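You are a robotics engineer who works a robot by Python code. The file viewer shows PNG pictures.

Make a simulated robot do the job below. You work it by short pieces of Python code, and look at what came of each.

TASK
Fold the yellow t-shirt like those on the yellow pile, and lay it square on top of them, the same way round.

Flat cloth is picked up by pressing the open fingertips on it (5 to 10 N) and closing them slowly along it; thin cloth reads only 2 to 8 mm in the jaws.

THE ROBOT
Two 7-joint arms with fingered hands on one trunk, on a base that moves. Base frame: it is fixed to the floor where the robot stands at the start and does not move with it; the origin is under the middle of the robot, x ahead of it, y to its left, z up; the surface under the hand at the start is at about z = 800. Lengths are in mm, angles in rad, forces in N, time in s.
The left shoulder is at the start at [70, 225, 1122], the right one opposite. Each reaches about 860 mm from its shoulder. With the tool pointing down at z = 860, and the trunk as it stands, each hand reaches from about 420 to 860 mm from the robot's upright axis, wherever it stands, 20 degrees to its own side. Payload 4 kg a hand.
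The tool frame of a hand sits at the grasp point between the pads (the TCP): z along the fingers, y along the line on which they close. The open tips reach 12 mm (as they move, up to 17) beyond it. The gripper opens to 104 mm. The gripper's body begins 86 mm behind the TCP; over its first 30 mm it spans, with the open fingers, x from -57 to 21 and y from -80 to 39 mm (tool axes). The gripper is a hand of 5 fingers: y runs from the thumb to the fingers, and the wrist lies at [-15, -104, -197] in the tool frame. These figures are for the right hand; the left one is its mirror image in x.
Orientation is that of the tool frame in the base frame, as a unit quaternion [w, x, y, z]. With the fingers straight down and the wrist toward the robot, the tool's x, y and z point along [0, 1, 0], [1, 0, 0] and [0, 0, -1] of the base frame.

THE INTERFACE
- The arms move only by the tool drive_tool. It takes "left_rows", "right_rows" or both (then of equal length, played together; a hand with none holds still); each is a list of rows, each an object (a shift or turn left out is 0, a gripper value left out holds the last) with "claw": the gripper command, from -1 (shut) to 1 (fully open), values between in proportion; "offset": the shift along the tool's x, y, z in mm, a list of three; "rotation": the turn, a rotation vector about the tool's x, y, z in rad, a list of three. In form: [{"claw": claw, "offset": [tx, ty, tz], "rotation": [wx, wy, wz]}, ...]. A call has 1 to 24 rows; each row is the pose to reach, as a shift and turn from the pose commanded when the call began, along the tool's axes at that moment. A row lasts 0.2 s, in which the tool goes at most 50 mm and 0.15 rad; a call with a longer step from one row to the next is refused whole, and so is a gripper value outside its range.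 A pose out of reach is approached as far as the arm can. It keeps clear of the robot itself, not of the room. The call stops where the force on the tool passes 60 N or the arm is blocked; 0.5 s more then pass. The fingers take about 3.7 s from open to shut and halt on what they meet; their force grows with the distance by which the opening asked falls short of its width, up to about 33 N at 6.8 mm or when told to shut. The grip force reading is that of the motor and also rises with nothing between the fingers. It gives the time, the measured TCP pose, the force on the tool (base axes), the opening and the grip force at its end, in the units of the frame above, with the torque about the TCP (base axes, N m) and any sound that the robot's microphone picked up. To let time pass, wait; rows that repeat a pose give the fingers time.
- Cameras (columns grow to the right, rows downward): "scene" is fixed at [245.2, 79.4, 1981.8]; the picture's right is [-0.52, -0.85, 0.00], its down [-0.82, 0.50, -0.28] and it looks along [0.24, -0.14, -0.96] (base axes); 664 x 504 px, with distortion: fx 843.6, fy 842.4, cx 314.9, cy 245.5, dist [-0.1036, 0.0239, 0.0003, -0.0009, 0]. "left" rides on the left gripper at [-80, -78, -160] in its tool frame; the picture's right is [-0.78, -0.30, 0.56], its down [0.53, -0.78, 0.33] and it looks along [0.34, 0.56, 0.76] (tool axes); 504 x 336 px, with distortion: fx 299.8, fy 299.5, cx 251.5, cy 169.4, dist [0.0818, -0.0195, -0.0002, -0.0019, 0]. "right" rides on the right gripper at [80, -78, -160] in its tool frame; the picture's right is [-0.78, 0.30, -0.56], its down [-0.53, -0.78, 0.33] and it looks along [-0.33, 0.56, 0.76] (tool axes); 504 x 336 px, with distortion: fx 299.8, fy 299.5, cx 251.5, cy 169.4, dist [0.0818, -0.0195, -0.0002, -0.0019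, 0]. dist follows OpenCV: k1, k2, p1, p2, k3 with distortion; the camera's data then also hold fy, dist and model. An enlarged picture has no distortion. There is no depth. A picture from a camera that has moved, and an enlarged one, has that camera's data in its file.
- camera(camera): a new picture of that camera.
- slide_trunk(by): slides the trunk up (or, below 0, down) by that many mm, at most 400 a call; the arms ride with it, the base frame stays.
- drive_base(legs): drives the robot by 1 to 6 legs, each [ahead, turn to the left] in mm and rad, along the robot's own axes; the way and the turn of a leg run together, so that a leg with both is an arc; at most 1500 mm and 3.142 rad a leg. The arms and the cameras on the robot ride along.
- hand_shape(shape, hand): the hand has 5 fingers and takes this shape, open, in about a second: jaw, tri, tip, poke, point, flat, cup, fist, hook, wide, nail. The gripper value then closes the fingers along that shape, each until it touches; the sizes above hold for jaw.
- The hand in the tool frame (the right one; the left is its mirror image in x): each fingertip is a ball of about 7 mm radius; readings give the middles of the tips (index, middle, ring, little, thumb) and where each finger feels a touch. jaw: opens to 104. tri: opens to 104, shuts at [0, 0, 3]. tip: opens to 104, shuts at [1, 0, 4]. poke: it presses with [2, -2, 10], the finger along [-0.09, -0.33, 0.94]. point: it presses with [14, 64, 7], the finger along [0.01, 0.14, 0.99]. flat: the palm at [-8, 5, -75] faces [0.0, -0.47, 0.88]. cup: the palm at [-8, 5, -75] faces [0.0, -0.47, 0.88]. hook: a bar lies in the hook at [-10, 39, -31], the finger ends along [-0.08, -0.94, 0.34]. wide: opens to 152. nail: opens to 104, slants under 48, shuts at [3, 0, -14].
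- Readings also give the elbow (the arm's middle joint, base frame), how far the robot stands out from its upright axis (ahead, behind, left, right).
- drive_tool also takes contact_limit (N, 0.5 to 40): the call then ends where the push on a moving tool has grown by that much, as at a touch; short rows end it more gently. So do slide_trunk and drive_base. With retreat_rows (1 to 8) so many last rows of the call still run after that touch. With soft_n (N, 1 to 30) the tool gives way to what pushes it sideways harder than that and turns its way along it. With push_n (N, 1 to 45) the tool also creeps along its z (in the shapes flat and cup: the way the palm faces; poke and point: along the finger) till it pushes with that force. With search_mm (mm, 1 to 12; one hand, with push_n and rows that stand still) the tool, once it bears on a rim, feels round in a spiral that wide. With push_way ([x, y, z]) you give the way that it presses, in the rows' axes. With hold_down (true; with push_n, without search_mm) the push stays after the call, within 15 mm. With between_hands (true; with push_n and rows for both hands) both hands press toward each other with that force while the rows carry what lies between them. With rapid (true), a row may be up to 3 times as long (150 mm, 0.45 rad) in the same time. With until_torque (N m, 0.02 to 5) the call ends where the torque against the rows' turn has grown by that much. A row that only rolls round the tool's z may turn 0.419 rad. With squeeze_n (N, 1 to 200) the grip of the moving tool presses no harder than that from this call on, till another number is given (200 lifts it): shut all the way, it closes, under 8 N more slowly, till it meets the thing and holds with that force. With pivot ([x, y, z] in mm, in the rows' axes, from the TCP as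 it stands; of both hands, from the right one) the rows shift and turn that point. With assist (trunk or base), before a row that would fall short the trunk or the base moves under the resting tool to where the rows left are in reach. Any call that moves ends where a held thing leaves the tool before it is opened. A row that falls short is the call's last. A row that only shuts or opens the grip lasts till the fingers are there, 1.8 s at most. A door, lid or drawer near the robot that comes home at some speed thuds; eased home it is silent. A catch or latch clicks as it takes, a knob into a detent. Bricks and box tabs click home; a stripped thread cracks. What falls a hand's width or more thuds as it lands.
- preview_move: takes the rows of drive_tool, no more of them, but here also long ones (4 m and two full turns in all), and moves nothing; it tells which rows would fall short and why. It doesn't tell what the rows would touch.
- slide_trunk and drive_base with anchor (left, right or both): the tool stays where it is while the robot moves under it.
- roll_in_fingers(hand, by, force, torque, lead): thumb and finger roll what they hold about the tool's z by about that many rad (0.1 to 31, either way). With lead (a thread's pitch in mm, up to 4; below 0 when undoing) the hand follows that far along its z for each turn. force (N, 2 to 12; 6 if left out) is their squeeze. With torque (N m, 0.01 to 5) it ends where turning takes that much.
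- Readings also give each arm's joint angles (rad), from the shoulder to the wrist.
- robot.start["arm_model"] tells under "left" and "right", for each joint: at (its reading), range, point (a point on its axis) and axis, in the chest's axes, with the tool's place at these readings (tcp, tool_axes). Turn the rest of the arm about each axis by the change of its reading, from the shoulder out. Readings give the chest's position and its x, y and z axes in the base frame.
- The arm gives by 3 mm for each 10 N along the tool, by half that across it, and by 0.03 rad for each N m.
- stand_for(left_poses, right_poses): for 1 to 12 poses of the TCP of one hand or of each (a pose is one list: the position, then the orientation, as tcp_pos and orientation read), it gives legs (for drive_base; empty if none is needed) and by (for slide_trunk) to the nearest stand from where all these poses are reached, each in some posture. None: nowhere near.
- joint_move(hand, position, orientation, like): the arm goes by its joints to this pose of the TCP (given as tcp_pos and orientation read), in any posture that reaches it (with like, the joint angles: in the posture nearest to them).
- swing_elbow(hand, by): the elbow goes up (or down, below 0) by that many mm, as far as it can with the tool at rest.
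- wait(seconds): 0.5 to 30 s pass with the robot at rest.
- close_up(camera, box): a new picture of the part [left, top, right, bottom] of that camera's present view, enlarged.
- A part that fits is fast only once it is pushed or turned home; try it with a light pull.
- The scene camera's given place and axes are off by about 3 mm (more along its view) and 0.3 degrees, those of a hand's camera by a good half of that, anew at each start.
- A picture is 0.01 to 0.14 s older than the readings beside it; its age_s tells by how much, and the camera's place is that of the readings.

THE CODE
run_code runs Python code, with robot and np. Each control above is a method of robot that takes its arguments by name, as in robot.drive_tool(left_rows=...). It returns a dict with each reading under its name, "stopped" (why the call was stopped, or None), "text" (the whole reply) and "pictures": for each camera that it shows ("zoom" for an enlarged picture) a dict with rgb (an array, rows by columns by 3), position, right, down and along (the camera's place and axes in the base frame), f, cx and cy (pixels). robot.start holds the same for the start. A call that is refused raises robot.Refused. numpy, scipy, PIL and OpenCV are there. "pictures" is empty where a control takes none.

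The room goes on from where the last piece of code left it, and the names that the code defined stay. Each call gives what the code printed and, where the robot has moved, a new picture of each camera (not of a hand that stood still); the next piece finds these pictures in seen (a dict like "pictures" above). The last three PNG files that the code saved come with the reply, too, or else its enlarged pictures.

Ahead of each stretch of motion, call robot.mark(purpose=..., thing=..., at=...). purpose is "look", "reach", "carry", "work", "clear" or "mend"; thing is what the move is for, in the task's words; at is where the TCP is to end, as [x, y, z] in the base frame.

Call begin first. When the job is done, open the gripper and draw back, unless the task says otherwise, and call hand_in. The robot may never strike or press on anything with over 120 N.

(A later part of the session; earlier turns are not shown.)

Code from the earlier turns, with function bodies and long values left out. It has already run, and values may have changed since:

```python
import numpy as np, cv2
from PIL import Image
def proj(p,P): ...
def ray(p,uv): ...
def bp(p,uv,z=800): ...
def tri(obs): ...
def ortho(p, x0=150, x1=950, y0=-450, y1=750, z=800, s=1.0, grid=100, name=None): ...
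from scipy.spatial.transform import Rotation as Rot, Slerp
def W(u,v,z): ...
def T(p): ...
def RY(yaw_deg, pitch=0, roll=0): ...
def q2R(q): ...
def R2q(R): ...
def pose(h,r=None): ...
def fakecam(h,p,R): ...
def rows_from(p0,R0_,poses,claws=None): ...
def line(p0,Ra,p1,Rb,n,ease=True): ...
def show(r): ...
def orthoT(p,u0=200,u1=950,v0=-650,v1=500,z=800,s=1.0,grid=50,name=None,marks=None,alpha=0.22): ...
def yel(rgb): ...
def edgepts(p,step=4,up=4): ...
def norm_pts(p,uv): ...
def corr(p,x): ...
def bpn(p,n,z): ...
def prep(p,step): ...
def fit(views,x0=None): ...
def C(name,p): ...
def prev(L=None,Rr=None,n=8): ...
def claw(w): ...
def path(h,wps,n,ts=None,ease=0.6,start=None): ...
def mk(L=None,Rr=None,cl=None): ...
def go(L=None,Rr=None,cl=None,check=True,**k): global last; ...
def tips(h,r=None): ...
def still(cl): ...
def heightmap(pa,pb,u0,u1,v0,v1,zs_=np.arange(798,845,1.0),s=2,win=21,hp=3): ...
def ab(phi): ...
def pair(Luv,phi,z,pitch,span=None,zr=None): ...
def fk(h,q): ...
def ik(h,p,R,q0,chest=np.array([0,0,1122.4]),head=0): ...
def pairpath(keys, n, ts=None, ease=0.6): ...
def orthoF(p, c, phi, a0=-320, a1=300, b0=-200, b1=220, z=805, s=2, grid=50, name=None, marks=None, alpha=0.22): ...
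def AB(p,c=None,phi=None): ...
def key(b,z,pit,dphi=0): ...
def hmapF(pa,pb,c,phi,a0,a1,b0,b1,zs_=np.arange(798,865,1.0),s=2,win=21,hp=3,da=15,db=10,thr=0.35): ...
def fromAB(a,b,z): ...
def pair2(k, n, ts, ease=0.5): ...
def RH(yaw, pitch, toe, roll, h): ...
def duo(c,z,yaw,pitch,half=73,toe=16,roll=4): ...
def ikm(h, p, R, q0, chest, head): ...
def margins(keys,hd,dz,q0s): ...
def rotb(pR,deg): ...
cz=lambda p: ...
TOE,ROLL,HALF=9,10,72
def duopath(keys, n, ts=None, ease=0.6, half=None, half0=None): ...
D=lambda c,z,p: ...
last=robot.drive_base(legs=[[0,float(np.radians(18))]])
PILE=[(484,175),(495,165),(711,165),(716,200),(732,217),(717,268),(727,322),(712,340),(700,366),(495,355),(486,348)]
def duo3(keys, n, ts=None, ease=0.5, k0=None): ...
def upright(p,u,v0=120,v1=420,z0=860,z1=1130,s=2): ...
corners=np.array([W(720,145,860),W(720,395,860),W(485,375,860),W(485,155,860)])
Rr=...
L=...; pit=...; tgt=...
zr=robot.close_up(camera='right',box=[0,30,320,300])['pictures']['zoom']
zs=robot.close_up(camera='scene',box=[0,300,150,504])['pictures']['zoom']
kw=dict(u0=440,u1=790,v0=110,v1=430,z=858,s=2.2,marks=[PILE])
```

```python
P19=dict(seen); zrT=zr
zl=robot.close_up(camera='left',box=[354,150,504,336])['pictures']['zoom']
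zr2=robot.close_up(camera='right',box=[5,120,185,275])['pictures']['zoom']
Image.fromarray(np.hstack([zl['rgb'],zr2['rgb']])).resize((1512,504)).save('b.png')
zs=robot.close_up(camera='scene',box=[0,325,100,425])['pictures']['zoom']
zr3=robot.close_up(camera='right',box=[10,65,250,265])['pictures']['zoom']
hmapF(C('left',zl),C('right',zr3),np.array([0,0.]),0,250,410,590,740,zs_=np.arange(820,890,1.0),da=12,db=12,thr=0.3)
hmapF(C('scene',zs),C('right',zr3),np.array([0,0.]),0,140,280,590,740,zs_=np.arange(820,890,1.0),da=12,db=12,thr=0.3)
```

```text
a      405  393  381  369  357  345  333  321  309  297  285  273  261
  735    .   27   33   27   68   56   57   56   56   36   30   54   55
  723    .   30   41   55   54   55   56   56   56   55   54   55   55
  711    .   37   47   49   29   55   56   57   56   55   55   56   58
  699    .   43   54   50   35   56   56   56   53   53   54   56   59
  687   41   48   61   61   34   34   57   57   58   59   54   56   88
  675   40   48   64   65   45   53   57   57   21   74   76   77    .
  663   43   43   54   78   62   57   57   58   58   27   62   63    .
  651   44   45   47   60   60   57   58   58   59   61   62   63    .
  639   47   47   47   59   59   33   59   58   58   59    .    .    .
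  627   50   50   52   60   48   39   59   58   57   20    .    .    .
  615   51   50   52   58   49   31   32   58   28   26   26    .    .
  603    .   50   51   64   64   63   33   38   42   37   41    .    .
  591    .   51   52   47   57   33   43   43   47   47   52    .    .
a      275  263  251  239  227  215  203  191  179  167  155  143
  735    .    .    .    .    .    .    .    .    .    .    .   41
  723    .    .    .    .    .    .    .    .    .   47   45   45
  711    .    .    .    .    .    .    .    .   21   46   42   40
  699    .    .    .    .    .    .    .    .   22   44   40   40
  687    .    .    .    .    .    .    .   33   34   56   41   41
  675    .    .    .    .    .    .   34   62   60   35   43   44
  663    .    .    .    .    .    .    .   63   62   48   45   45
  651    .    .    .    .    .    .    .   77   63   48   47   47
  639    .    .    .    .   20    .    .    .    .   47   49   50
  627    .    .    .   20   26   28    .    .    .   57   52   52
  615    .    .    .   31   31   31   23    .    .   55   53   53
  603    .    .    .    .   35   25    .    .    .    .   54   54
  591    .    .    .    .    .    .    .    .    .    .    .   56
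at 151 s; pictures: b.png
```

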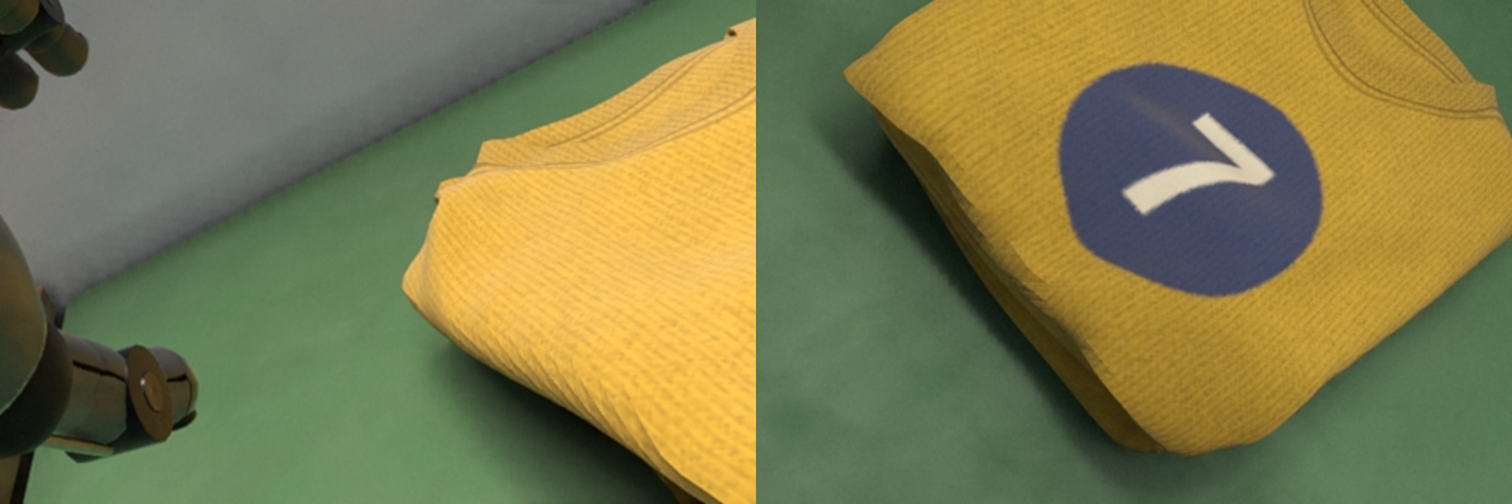

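```python
RLp=RH(0,1,-9,12,'left'); RRp=RH(0,1,-1,12,'right')
Lhov=(W(627,428,905),RLp); Rhov=(W(647,118,905),RRp)
L=path('left',[Lhov],14); Rr=path('right',[(W(590,125,1000),RH(0,2,10,6,'right')),Rhov],14)
pv=robot.preview_move(**mk(L,Rr)); print(pv['text'][:400])
q,e,el=ikm('left',*Lhov,np.array([1.6,0.9,-1.7,1.6,0.9,-0.8,0.9]),np.array(last['chest position']),last['robot x, y, heading'][2]); print(q.round(2),e,T(el)); qL=q
print('gap at the end',np.linalg.norm(fakecam('left',W(627,370,854),RLp)['position']-fakecam('right',W(647,173,854),RRp)['position']))
for h,p,R in(('left',W(627,384,841),RLp),('right',W(647,160,841),RRp)): print(h,np.array([T(p+R@np.array(t)) for t in last[h+'_fingertips']]).round().tolist())
```

```text
left hand would fall short: row 6, 7, 8, 9, 10, 11, 12, 13, 14 (row 6: joint 3, 5 at its end (1 is at the shoulder); short by 9.0 mm and 0.07 rad; another posture of the arm reaches the last pose; with assist the robot looks for a place from which the rows are in reach)
left fingertips at the last pose, as now bent (base frame): [[522.0, 600.0, 903.0], [514.0, 615.0, 899.0], [507.0, 631.0, 899.0],
[ 1.49  0.85 -1.54  1.26  1.45 -0.84  0.47] 0.02162075126093441 [ 204.68632437  511.14026638 1107.17550119]
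gap at the end 94.33537187733076
left [[669.0, 383.0, 839.0], [667.0, 401.0, 836.0], [664.0, 418.0, 836.0], [664.0, 435.0, 845.0], [586.0, 377.0, 837.0]]
right [[689.0, 166.0, 839.0], [689.0, 149.0, 835.0], [689.0, 133.0, 836.0], [690.0, 114.0, 845.0], [604.0, 161.0, 837.0]]
at 151 s; pictures: scene
```

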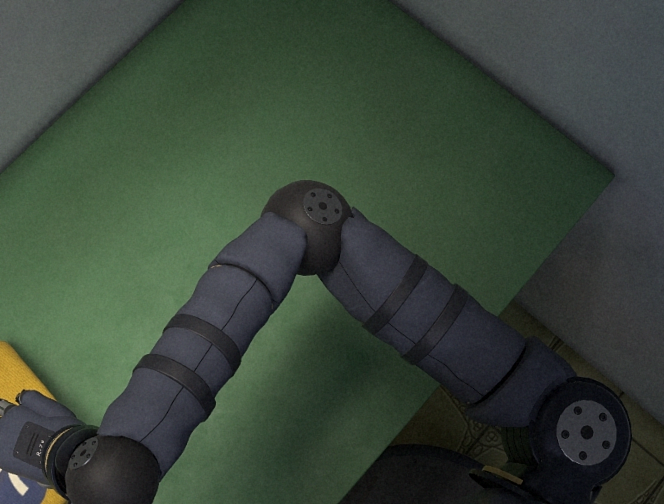

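```python
tgt=(W(620,432,945),RLp); ch=np.array(last['chest position']); hd=last['robot x, y, heading'][2]; Rc=Rot.from_euler('z',hd).as_matrix()
qL,e,el=ikm('left',*tgt,qL,ch,hd); q0=np.array(last['left_joint angles'])
tr=np.array([T(Rc@fk('left',q0+(qL-q0)*t)[0]+ch) for t in np.linspace(0,1,9)]); print(tr.round())
assert tr[:,2].min()>915 and tr[:,1].min()>380 and tr[:,0].max()<800
robot.mark(purpose='reach',thing='the left side of the folded yellow t-shirt',at=tgt[0].tolist())
last=robot.joint_move(hand='left',position=tgt[0].tolist(),orientation=R2q(tgt[1]),like=qL.tolist()); show(last)
L=path('left',[(W(627,428,880),RLp),(W(627,424,842),RLp)],16); Rr=path('right',[(W(600,122,990),RH(0,2,8,8,'right')),(W(646,118,885),RRp),(W(647,122,842),RRp)],16)
robot.mark(purpose='reach',thing='both sides of the folded yellow t-shirt',at=Rr[-1][0].tolist())
go(L,Rr)
```

```text
[[521. 449. 985.]
 [539. 428. 983.]
 [554. 413. 977.]
 [568. 404. 969.]
 [579. 400. 960.]
 [591. 402. 953.]
 [601. 409. 947.]
 [611. 419. 944.]
 [620. 432. 945.]]
{'time_s': 153.6, 'stopped': None, 'left_contact_force': [0.5, -1.9, 0.7], 'left_width': 70.6, 'left_gripper_force': 0.1, 'right_contact_force': [0.6, 0.2, -1.8], 'right_width': 68.7, 'right_gripper_force': 0.0}
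left uvz [620.  432.4 944.8] elbow [ 197.  515. 1115.] q [1.522, 0.869, -1.459, 1.286, 1.438, -0.946, 0.459]
right uvz [ 485.3  165.1 1099.8] elbow [ 439. -175. 1178.] q [1.717, 0.166, -1.203, 1.721, 1.08, -1.759, 1.196]
{'time_s': 157.1, 'stopped': None, 'left_contact_force': [0.5, -1.4, 1.3], 'left_width': 70.6, 'left_gripper_force': 0.1, 'right_contact_force': [0.0, -0.6, -1.4], 'right_width': 68.7, 'right_gripper_force': 0.1}
left uvz [627.2 422.8 842.1] elbow [ 208.  504. 1072.] q [1.339, 0.813, -1.475, 1.218, 1.367, -0.763, 0.464]
right uvz [646.6 122.  841.5] elbow [ 431. -223. 1032.] q [1.264, 0.305, -1.41, 1.407, 0.661, -1.253, 1.464]
at 157 s; pictures: scene, right, left
```

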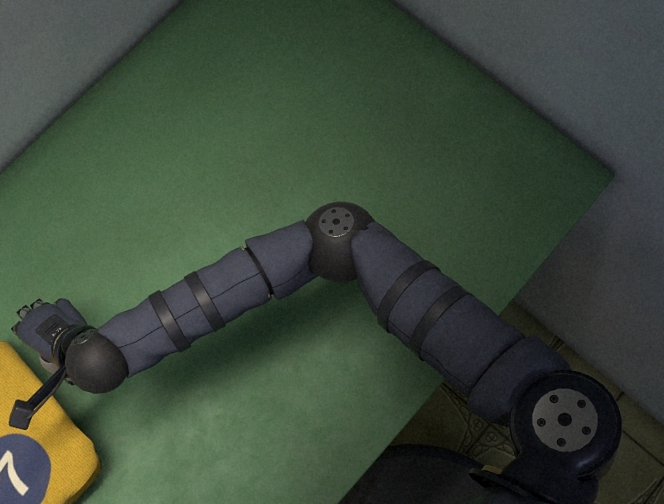

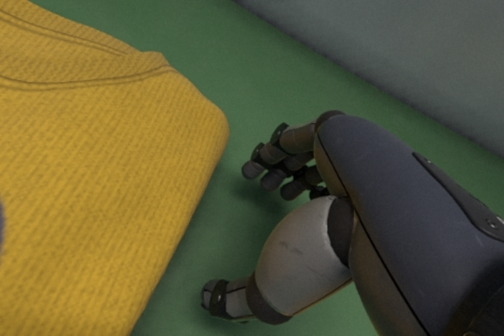

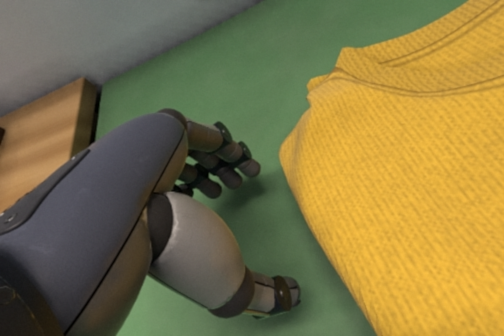

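```python
P20=dict(seen)
m=[[tuple(t[:2])] for h in('left','right') for t in tips(h)]
kw=dict(u0=520,u1=770,v0=90,v1=450,z=845,s=2,marks=[PILE]+m)
before=np.hstack([orthoT(C('left',P20['left']),**kw),orthoT(C('right',P20['right']),**kw)])
L=path('left',[(W(625,388,843),RLp),(W(624,382,854),RLp),(W(624,368,857),RLp)],14,ts=np.array([0.55,0.76,1]))
Rr=path('right',[(W(644,157,843),RRp),(W(643,163,854),RRp),(W(643,178,857),RRp)],14,ts=np.array([0.55,0.76,1]))
robot.mark(purpose='work',thing='square the sides of the folded yellow t-shirt',at=Rr[-1][0].tolist())
r=go(L,Rr,contact_limit=8)
zl=robot.camera(camera='left')['pictures']['left'];zr=robot.camera(camera='right')['pictures']['right']
m=[[tuple(t[:2])] for h in('left','right') for t in tips(h)]; kw['marks']=[PILE]+m; kw['z']=855
Image.fromarray(np.vstack([before,np.hstack([orthoT(C('left',zl),**kw),orthoT(C('right',zr),**kw)])])).save('a.png')
```

```text
{'time_s': 160.4, 'stopped': None, 'left_contact_force': [0.1, -1.1, 1.7], 'left_width': 70.6, 'left_gripper_force': 0.0, 'right_contact_force': [1.4, -0.4, -0.4], 'right_width': 68.7, 'right_gripper_force': 0.0}
left uvz [624.  367.9 857.3] elbow [ 213.  501. 1079.] q [1.382, 0.799, -1.517, 1.375, 1.22, -0.796, 0.707]
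right uvz [642.3 177.9 856.9] elbow [ 432. -171. 1041.] q [1.304, 0.152, -1.412, 1.272, 0.67, -1.269, 1.468]
at 161 s; pictures: scene, right, left, a.png
```

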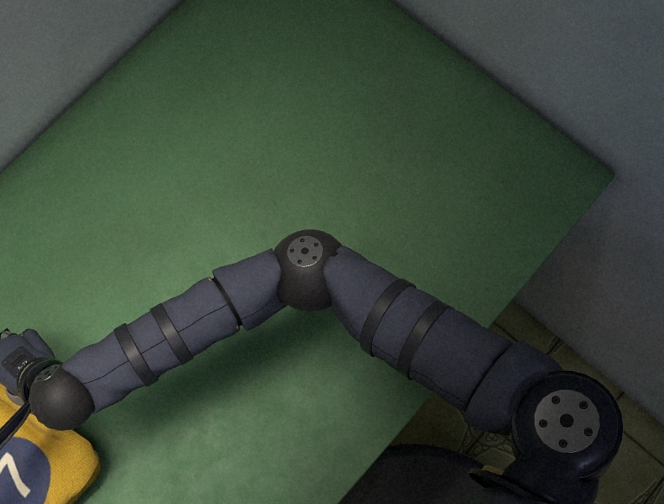

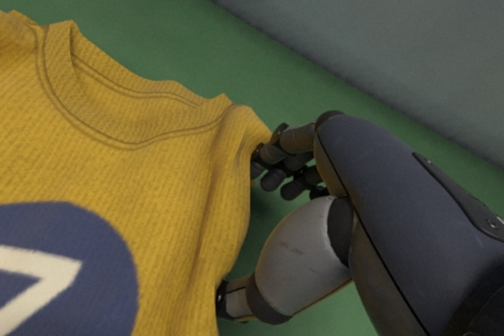

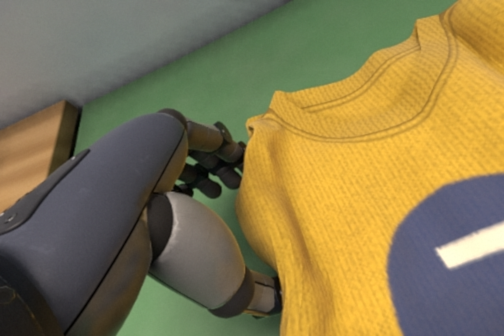

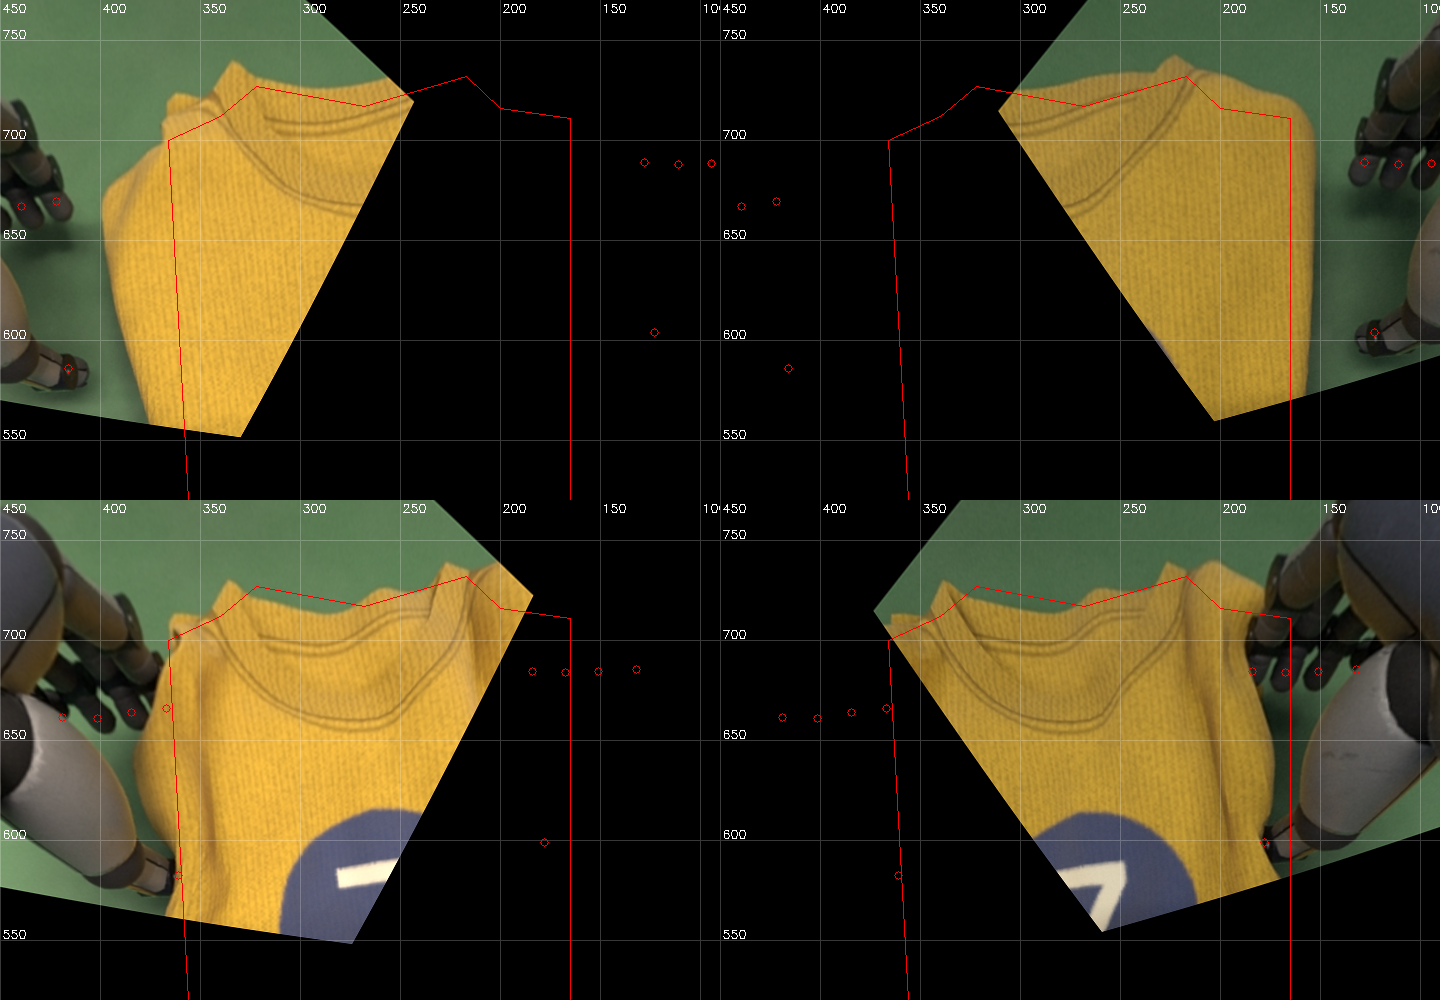

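```python
L=path('left',[(W(624,400,858),RLp),(W(624,420,875),RLp)],8);Rr=path('right',[(W(643,146,858),RRp),(W(643,126,875),RRp)],8)
robot.mark(purpose='clear',thing='the folded yellow t-shirt',at=Rr[-1][0].tolist())
go(L,Rr)
zl=robot.camera(camera='left')['pictures']['left'];zr=robot.camera(camera='right')['pictures']['right']
kw=dict(u0=520,u1=770,v0=90,v1=450,z=852,s=2,marks=[PILE])
Image.fromarray(np.hstack([orthoT(C('left',zl),**kw),orthoT(C('right',zr),**kw)])).save('a.png')
hmapF(C('left',zl),C('right',zr),np.array([0,0.]),0,150,400,600,740,zs_=np.arange(825,895,1.0),da=12,db=15,thr=0.35)
```

```text
{'time_s': 162.4, 'stopped': None, 'left_contact_force': [0.0, -1.6, -0.2], 'left_width': 70.6, 'left_gripper_force': 0.0, 'right_contact_force': [-0.2, 0.7, -1.0], 'right_width': 68.7, 'right_gripper_force': 0.1}
left uvz [623.8 420.8 875.1] elbow [ 202.  510. 1085.] q [1.393, 0.841, -1.468, 1.278, 1.358, -0.822, 0.497]
right uvz [643.2 126.5 875.1] elbow [ 434. -221. 1044.] q [1.307, 0.3, -1.375, 1.44, 0.691, -1.321, 1.452]
a      395  383  371  359  347  335  323  311  299  287  275  263  251  239  227  215  203  191  179  167  155
  735    .    .    .    .    .    .    .   53   47   44   51   53   51   47   38    .    .    .    .    .    .
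  720    .    .    .    .    .   32   54   56   54   52   54   56   58   57   37    .    .    .    .    .    .
  705    .    .    .    .    .   32   32   57   52   52   56   59   59    .    .    .    .    .    .    .    .
  690    .    .    .    .    .    .    .    .   55   52   56    .    .    .    .    .    .    .    .    .    .
  675    .    .    .    .    .    .    .    .    .    .   57   68    .    .    .    .    .    .    .    .    .
  660    .    .    .    .    .    .    .    .    .    .    .    .    .    .    .    .    .    .    .    .    .
  645    .    .    .    .    .    .    .    .    .    .    .    .    .    .    .    .    .    .    .    .    .
  630    .    .    .    .    .    .    .    .    .    .    .    .    .    .    .    .    .    .    .    .    .
  615    .    .    .    .    .    .    .    .    .    .    .    .    .    .    .    .    .    .    .    .    .
at 162 s; pictures: scene, right, left, a.png
```

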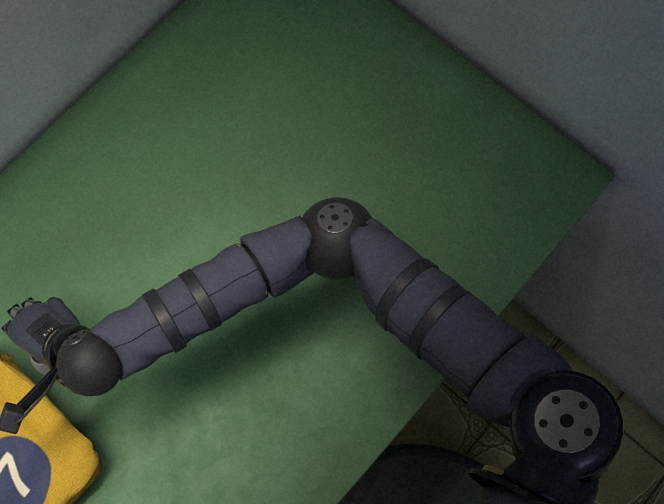

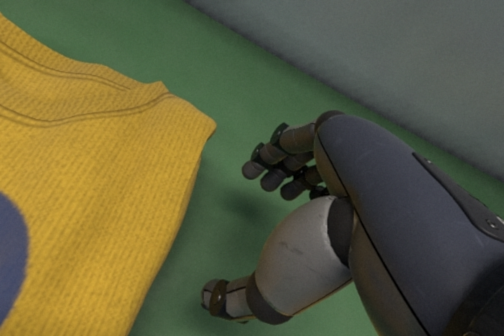

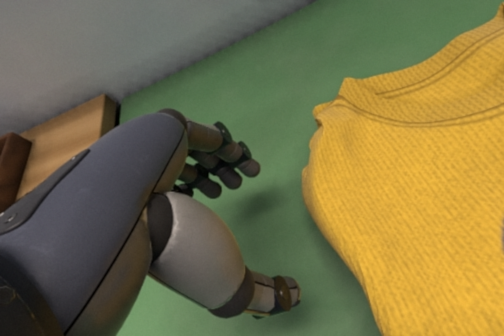

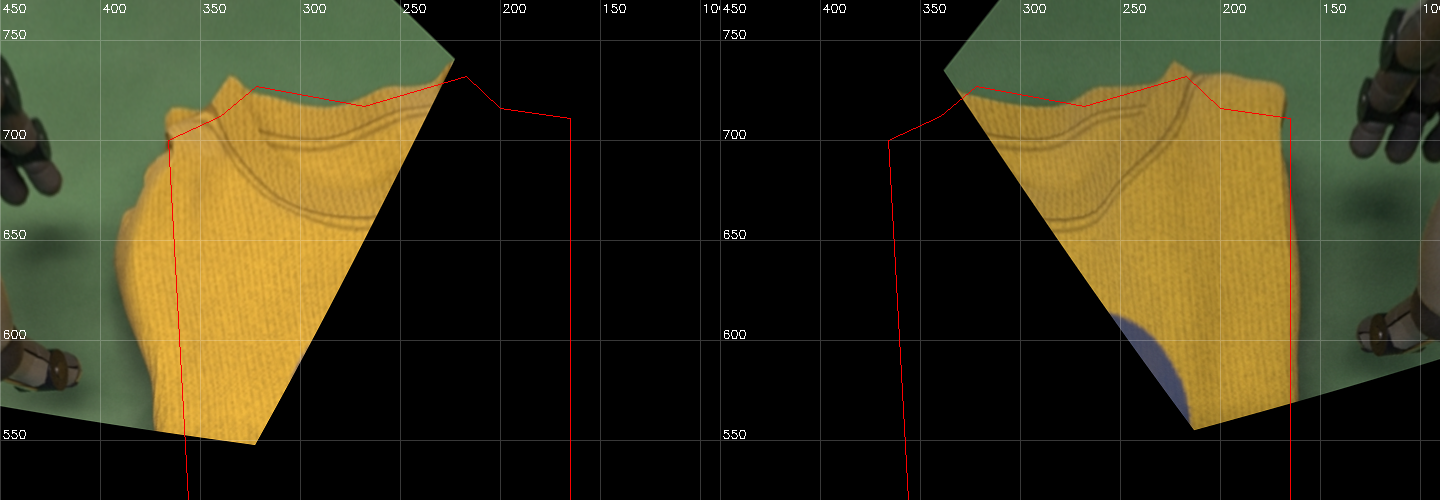

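```python
L=path('left',[(W(636,412,844),RLp),(W(636,388,843),RLp),(W(636,381,853),RLp),(W(636,355,856),RLp)],20,ts=np.array([0.3,0.55,0.68,1]))
Rr=path('right',[(W(626,136,846),RRp),(W(624,155,845),RRp),(W(624,162,853),RRp),(W(624,181,856),RRp)],20,ts=np.array([0.3,0.55,0.68,1]))
robot.mark(purpose='work',thing='square the sides of the folded yellow t-shirt',at=L[-1][0].tolist())
go(L,Rr,{'left':claw(26),'right':claw(44)},contact_limit=8)
L=path('left',[(W(636,392,858),RLp),(W(630,420,880),RLp)],8);Rr=path('right',[(W(624,148,858),RRp),(W(630,126,880),RRp)],8)
robot.mark(purpose='clear',thing='the folded yellow t-shirt',at=L[-1][0].tolist())
go(L,Rr)
zl=robot.camera(camera='left')['pictures']['left'];zr=robot.camera(camera='right')['pictures']['right']
Image.fromarray(np.hstack([orthoT(C('left',zl),**kw),orthoT(C('right',zr),**kw)])).save('a.png')
```

```text
{'time_s': 167.3, 'stopped': None, 'left_contact_force': [0.6, 0.9, 0.3], 'left_width': 24.8, 'left_gripper_force': 0.0, 'right_contact_force': [0.9, -1.5, 0.4], 'right_width': 44.1, 'right_gripper_force': 0.1}
left uvz [636.2 354.8 855.9] elbow [ 228.  489. 1078.] q [1.386, 0.742, -1.515, 1.326, 1.213, -0.817, 0.721]
right uvz [623.6 180.2 856.1] elbow [ 431. -172. 1034.] q [1.285, 0.154, -1.403, 1.34, 0.635, -1.328, 1.511]
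{'time_s': 169.8, 'stopped': None, 'left_contact_force': [1.5, -1.8, 0.4], 'left_width': 26.6, 'left_gripper_force': 0.0, 'right_contact_force': [-0.3, -0.3, -1.2], 'right_width': 44.2, 'right_gripper_force': 0.1}
left uvz [630.8 420.4 879.5] elbow [ 209.  505. 1088.] q [1.407, 0.817, -1.475, 1.237, 1.388, -0.827, 0.471]
right uvz [630.6 126.4 880. ] elbow [ 434. -225. 1045.] q [1.304, 0.314, -1.374, 1.496, 0.686, -1.349, 1.471]
at 170 s; pictures: scene, right, left, a.png
```

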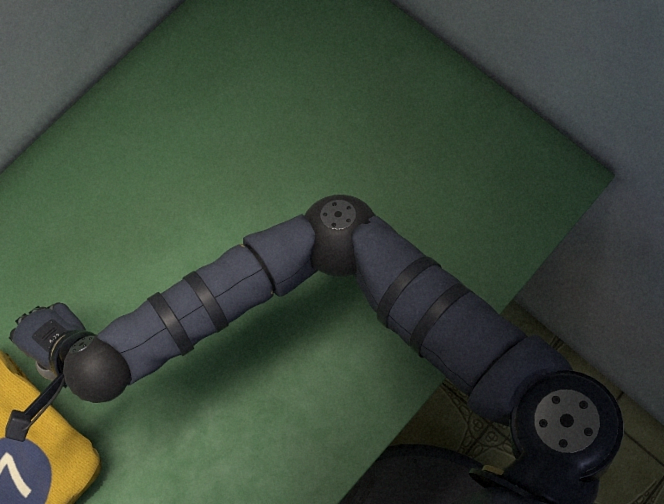

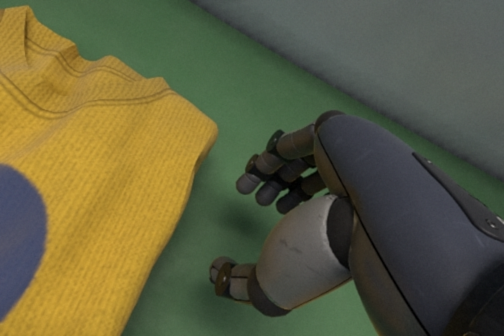

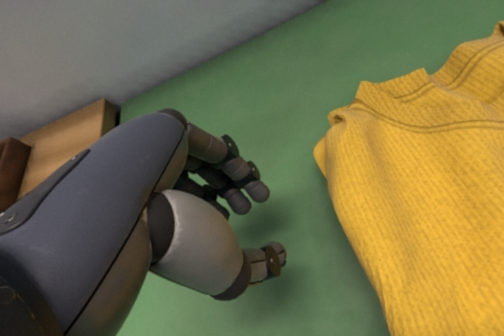

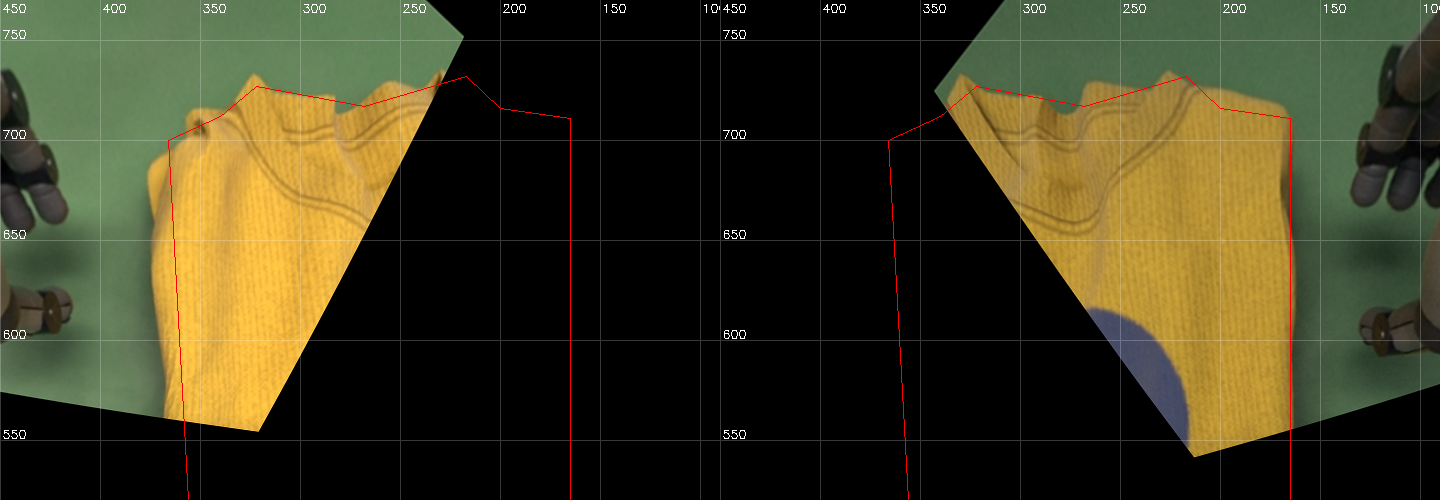

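```python
L=path('left',[(W(600,420,960),RH(0,2,0,9,'left')),(W(490,385,1085),RH(0,3,20,2,'left'))],16)
Rr=path('right',[(W(598,128,960),RH(0,2,6,9,'right')),(W(488,155,1085),RH(0,3,22,0,'right'))],16)
robot.mark(purpose='clear',thing='the folded yellow t-shirt on the yellow pile',at=Rr[-1][0].tolist())
go(L,Rr,1.0)
zr=robot.close_up(camera='right',box=[0,30,300,290])['pictures']['zoom'];zl=robot.close_up(camera='left',box=[204,30,504,290])['pictures']['zoom']
kw=dict(u0=440,u1=790,v0=110,v1=430,z=856,s=2.2,marks=[PILE])
Image.fromarray(np.hstack([orthoT(C('left',zl),**kw),orthoT(C('right',zr),**kw)])).save('a.png')
Image.fromarray(np.hstack([zl['rgb'],zr['rgb']])).resize((1512,504)).save('b.png')
zr4=robot.close_up(camera='right',box=[5,50,250,265])['pictures']['zoom'];zl4=robot.close_up(camera='left',box=[254,50,499,265])['pictures']['zoom']
hmapF(C('left',zl4),C('right',zr4),np.array([0,0.]),0,155,385,480,740,zs_=np.arange(825,900,1.0),da=12,db=15,thr=0.3)
```

```text
{'time_s': 173.4, 'stopped': None, 'left_contact_force': [-0.5, -1.6, 0.4], 'left_width': 95.8, 'left_gripper_force': 0.1, 'right_contact_force': [0.7, 0.3, -0.3], 'right_width': 101.6, 'right_gripper_force': 0.1}
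left uvz [ 489.1  385.  1084.8] elbow [ 122.  549. 1156.] q [1.731, 1.112, -1.307, 1.731, 1.656, -1.264, 0.112]
right uvz [ 488.3  155.2 1085.2] elbow [ 439. -192. 1189.] q [1.754, 0.215, -1.292, 1.759, 1.122, -1.702, 1.276]
a      380  368  356  344  332  320  308  296  284  272  260  248  236  224  212  200  188  176  164
  735   86   93   93   47   55   51   41   44   47   53   55   44   46   46   49   45   43   43   43
  720    .   97   54   56   54   53   51   52   54   51   57   57   55   53   53   54   49   48   49
  705    .   60    .   69   50   52   52   60   56   52   61   62   60   58   56   58   59   58   51
  690   43   67   67   71   51   50   51   59   57   51   55   66   66   63   59   60   63   60   59
  675   48    .   72   76   62   52   51   48   65   65   58   69   70   68   60   63   65   65   65
  660   57   75   76   73   64   55   54   57   60   59   61   70   71   25   62   64   67   67   65
  645   66   67   76   70   57   56   57   66   65   59   61   62   72   71   34   64   66   66   62
  630   68   68   76    .   58   56   57   68   66   58   59   51   72   72   71   63   64   64   61
  615   67   68   77   69   59   58   59   68   60   60   67   69   63   73   72   63   62   65   60
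  600   68   68   77   66   60   59   67   69   66   64   67   67   67   71   72   69   63   66   61
  585   69   70   77   70   62   62   70   71   56   61   65   65   65   72   72   70   63   68   62
  570   69   71   76   71   65   68   71   71   56   62   63   63   64   72   71   71   64   69   63
  555   67   68   74   31   66   68   70   68   59   59   60   60   67   71   69   66   65   71   65
  540   63   65   72   40   65   66   67   66   58   58   58   59   67   69   68   66   67   71   66
  525   63   64   67   67   65   65   66   66   62   58   58   60   68   69   68   67   68   70   63
  510   61   63   66   68   69   68   67   66   64   61   59   65   69   70   69   69   69   59   58
  495   99   57   57   27   69   69   66   65   64   61   60   64   68   69   69   39   48   47   54
at 175 s; pictures: scene, right, left, a.png, b.png
```

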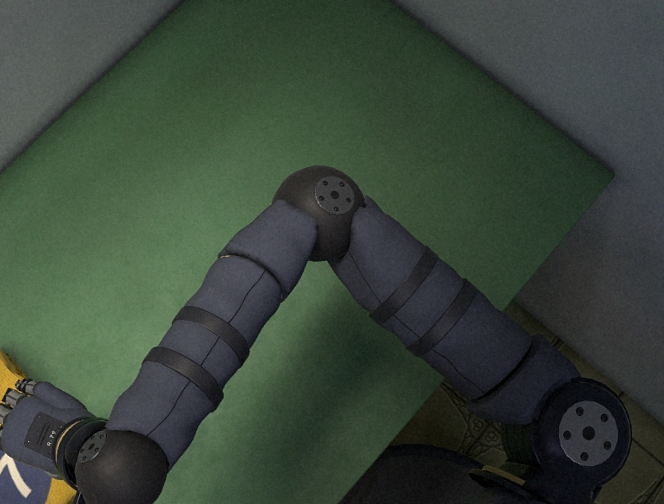

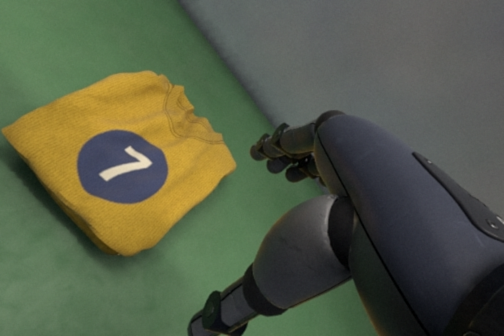

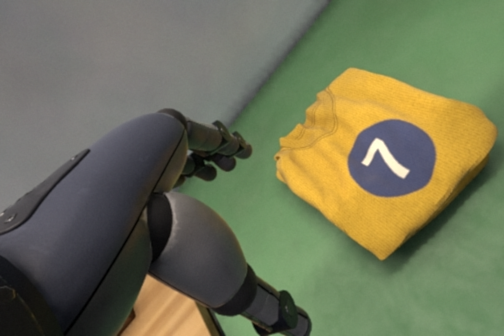

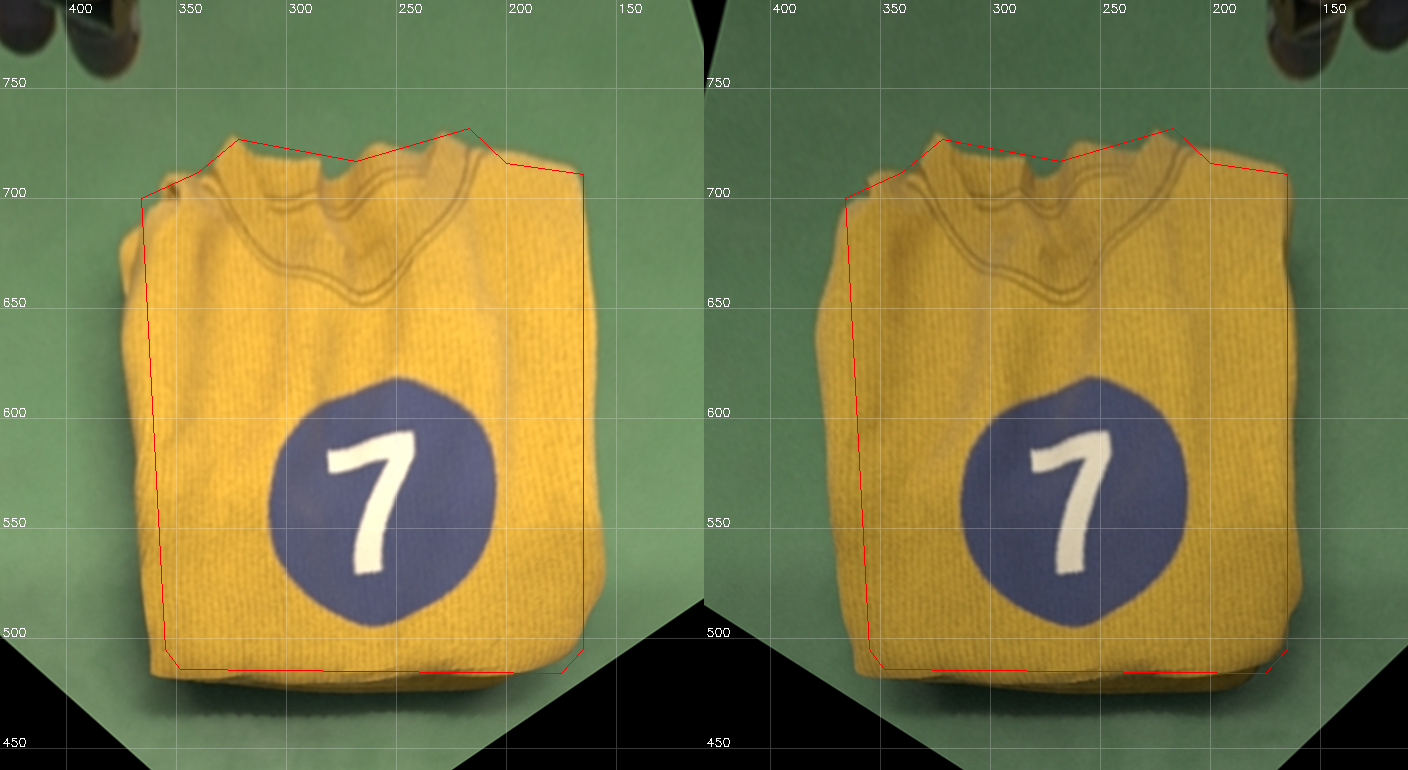

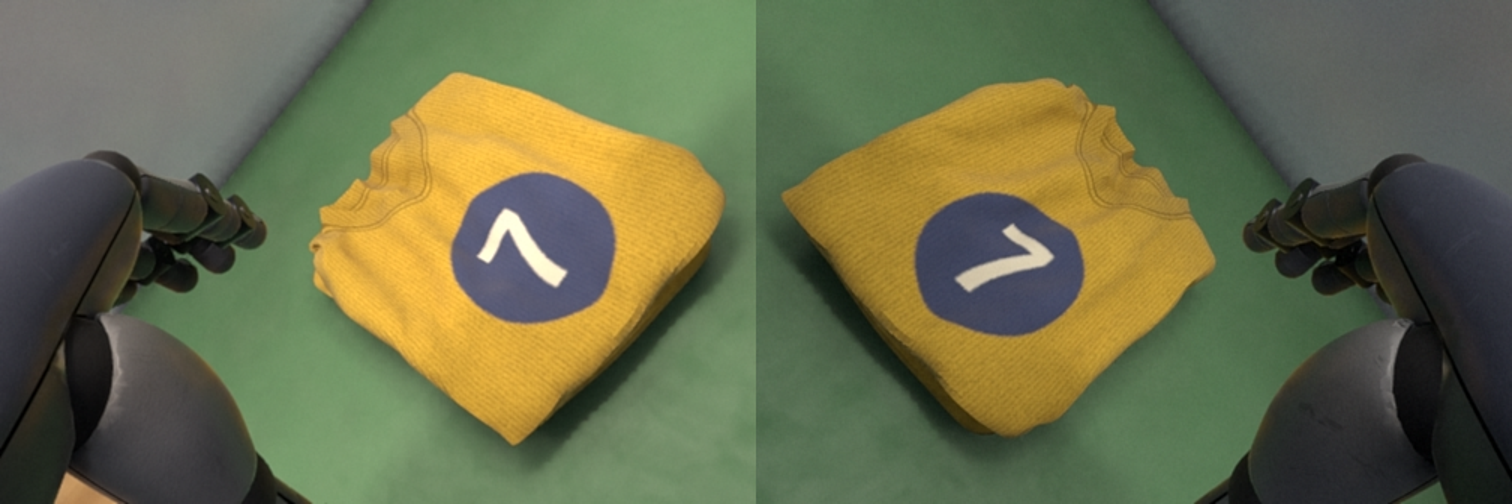

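```python
last=robot.wait(seconds=3); show(last)
zr5=robot.close_up(camera='right',box=[0,30,300,290])['pictures']['zoom'];zl5=robot.close_up(camera='left',box=[204,30,504,290])['pictures']['zoom']
def ext(p):
    im=orthoT(p,440,790,110,430,z=862,s=2,grid=0); m=(yel(im)>0.04)&(im[...,0]>90)
    n,lab,st,_=cv2.connectedComponentsWithStats(cv2.morphologyEx(m.astype(np.uint8),cv2.MORPH_OPEN,np.ones((5,5),np.uint8))); x,y,w,h,_=st[1+st[1:,4].argmax()]
    return dict(v=(430-(x+w)/2,430-x/2),u=(790-(y+h)/2,790-y/2))
for a,b,h in((zl,zl5,'left'),(zr,zr5,'right')): print(h,ext(C(h,a)),ext(C(h,b)))
zf=robot.close_up(camera='left',box=[370,110,504,275])['pictures']['zoom'];zg=robot.close_up(camera='right',box=[0,115,160,270])['pictures']['zoom']
Image.fromarray(np.hstack([zf['rgb'],zg['rgb']])).resize((1512,504)).save('b.png')
```

```text
{'time_s': 180.5, 'stopped': None, 'left_contact_force': [-0.5, -1.7, 0.3], 'left_width': 95.8, 'left_gripper_force': 0.0, 'right_contact_force': [0.6, 0.4, -0.4], 'right_width': 101.6, 'right_gripper_force': 0.1}
left uvz [ 489.   385.  1085.1] elbow [ 122.  549. 1156.] q [1.733, 1.112, -1.307, 1.731, 1.658, -1.265, 0.112]
right uvz [ 488.2  155.4 1085.4] elbow [ 439. -192. 1189.] q [1.752, 0.215, -1.29, 1.759, 1.122, -1.702, 1.276]
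left {'v': (np.float64(158.0), np.float64(375.0)), 'u': (np.float64(476.5), np.float64(723.5))} {'v': (np.float64(158.0), np.float64(375.0)), 'u': (np.float64(476.5), np.float64(723.0))}
right {'v': (np.float64(158.5), np.float64(376.0)), 'u': (np.float64(477.5), np.float64(723.5))} {'v': (np.float64(159.0), np.float64(376.0)), 'u': (np.float64(478.0), np.float64(723.5))}
at 182 s; pictures: scene, b.png
```

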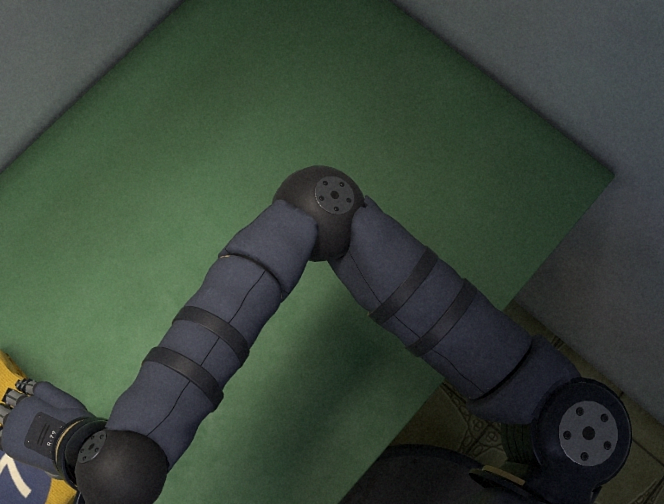

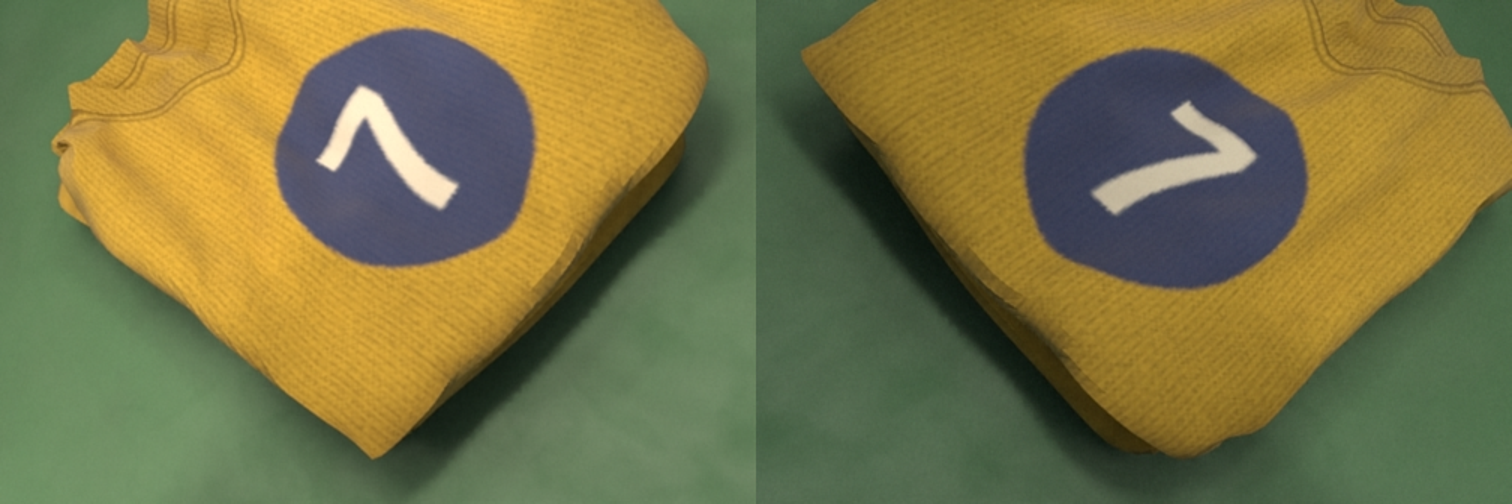

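Request:
hand_in()

```text
Handed in.
```

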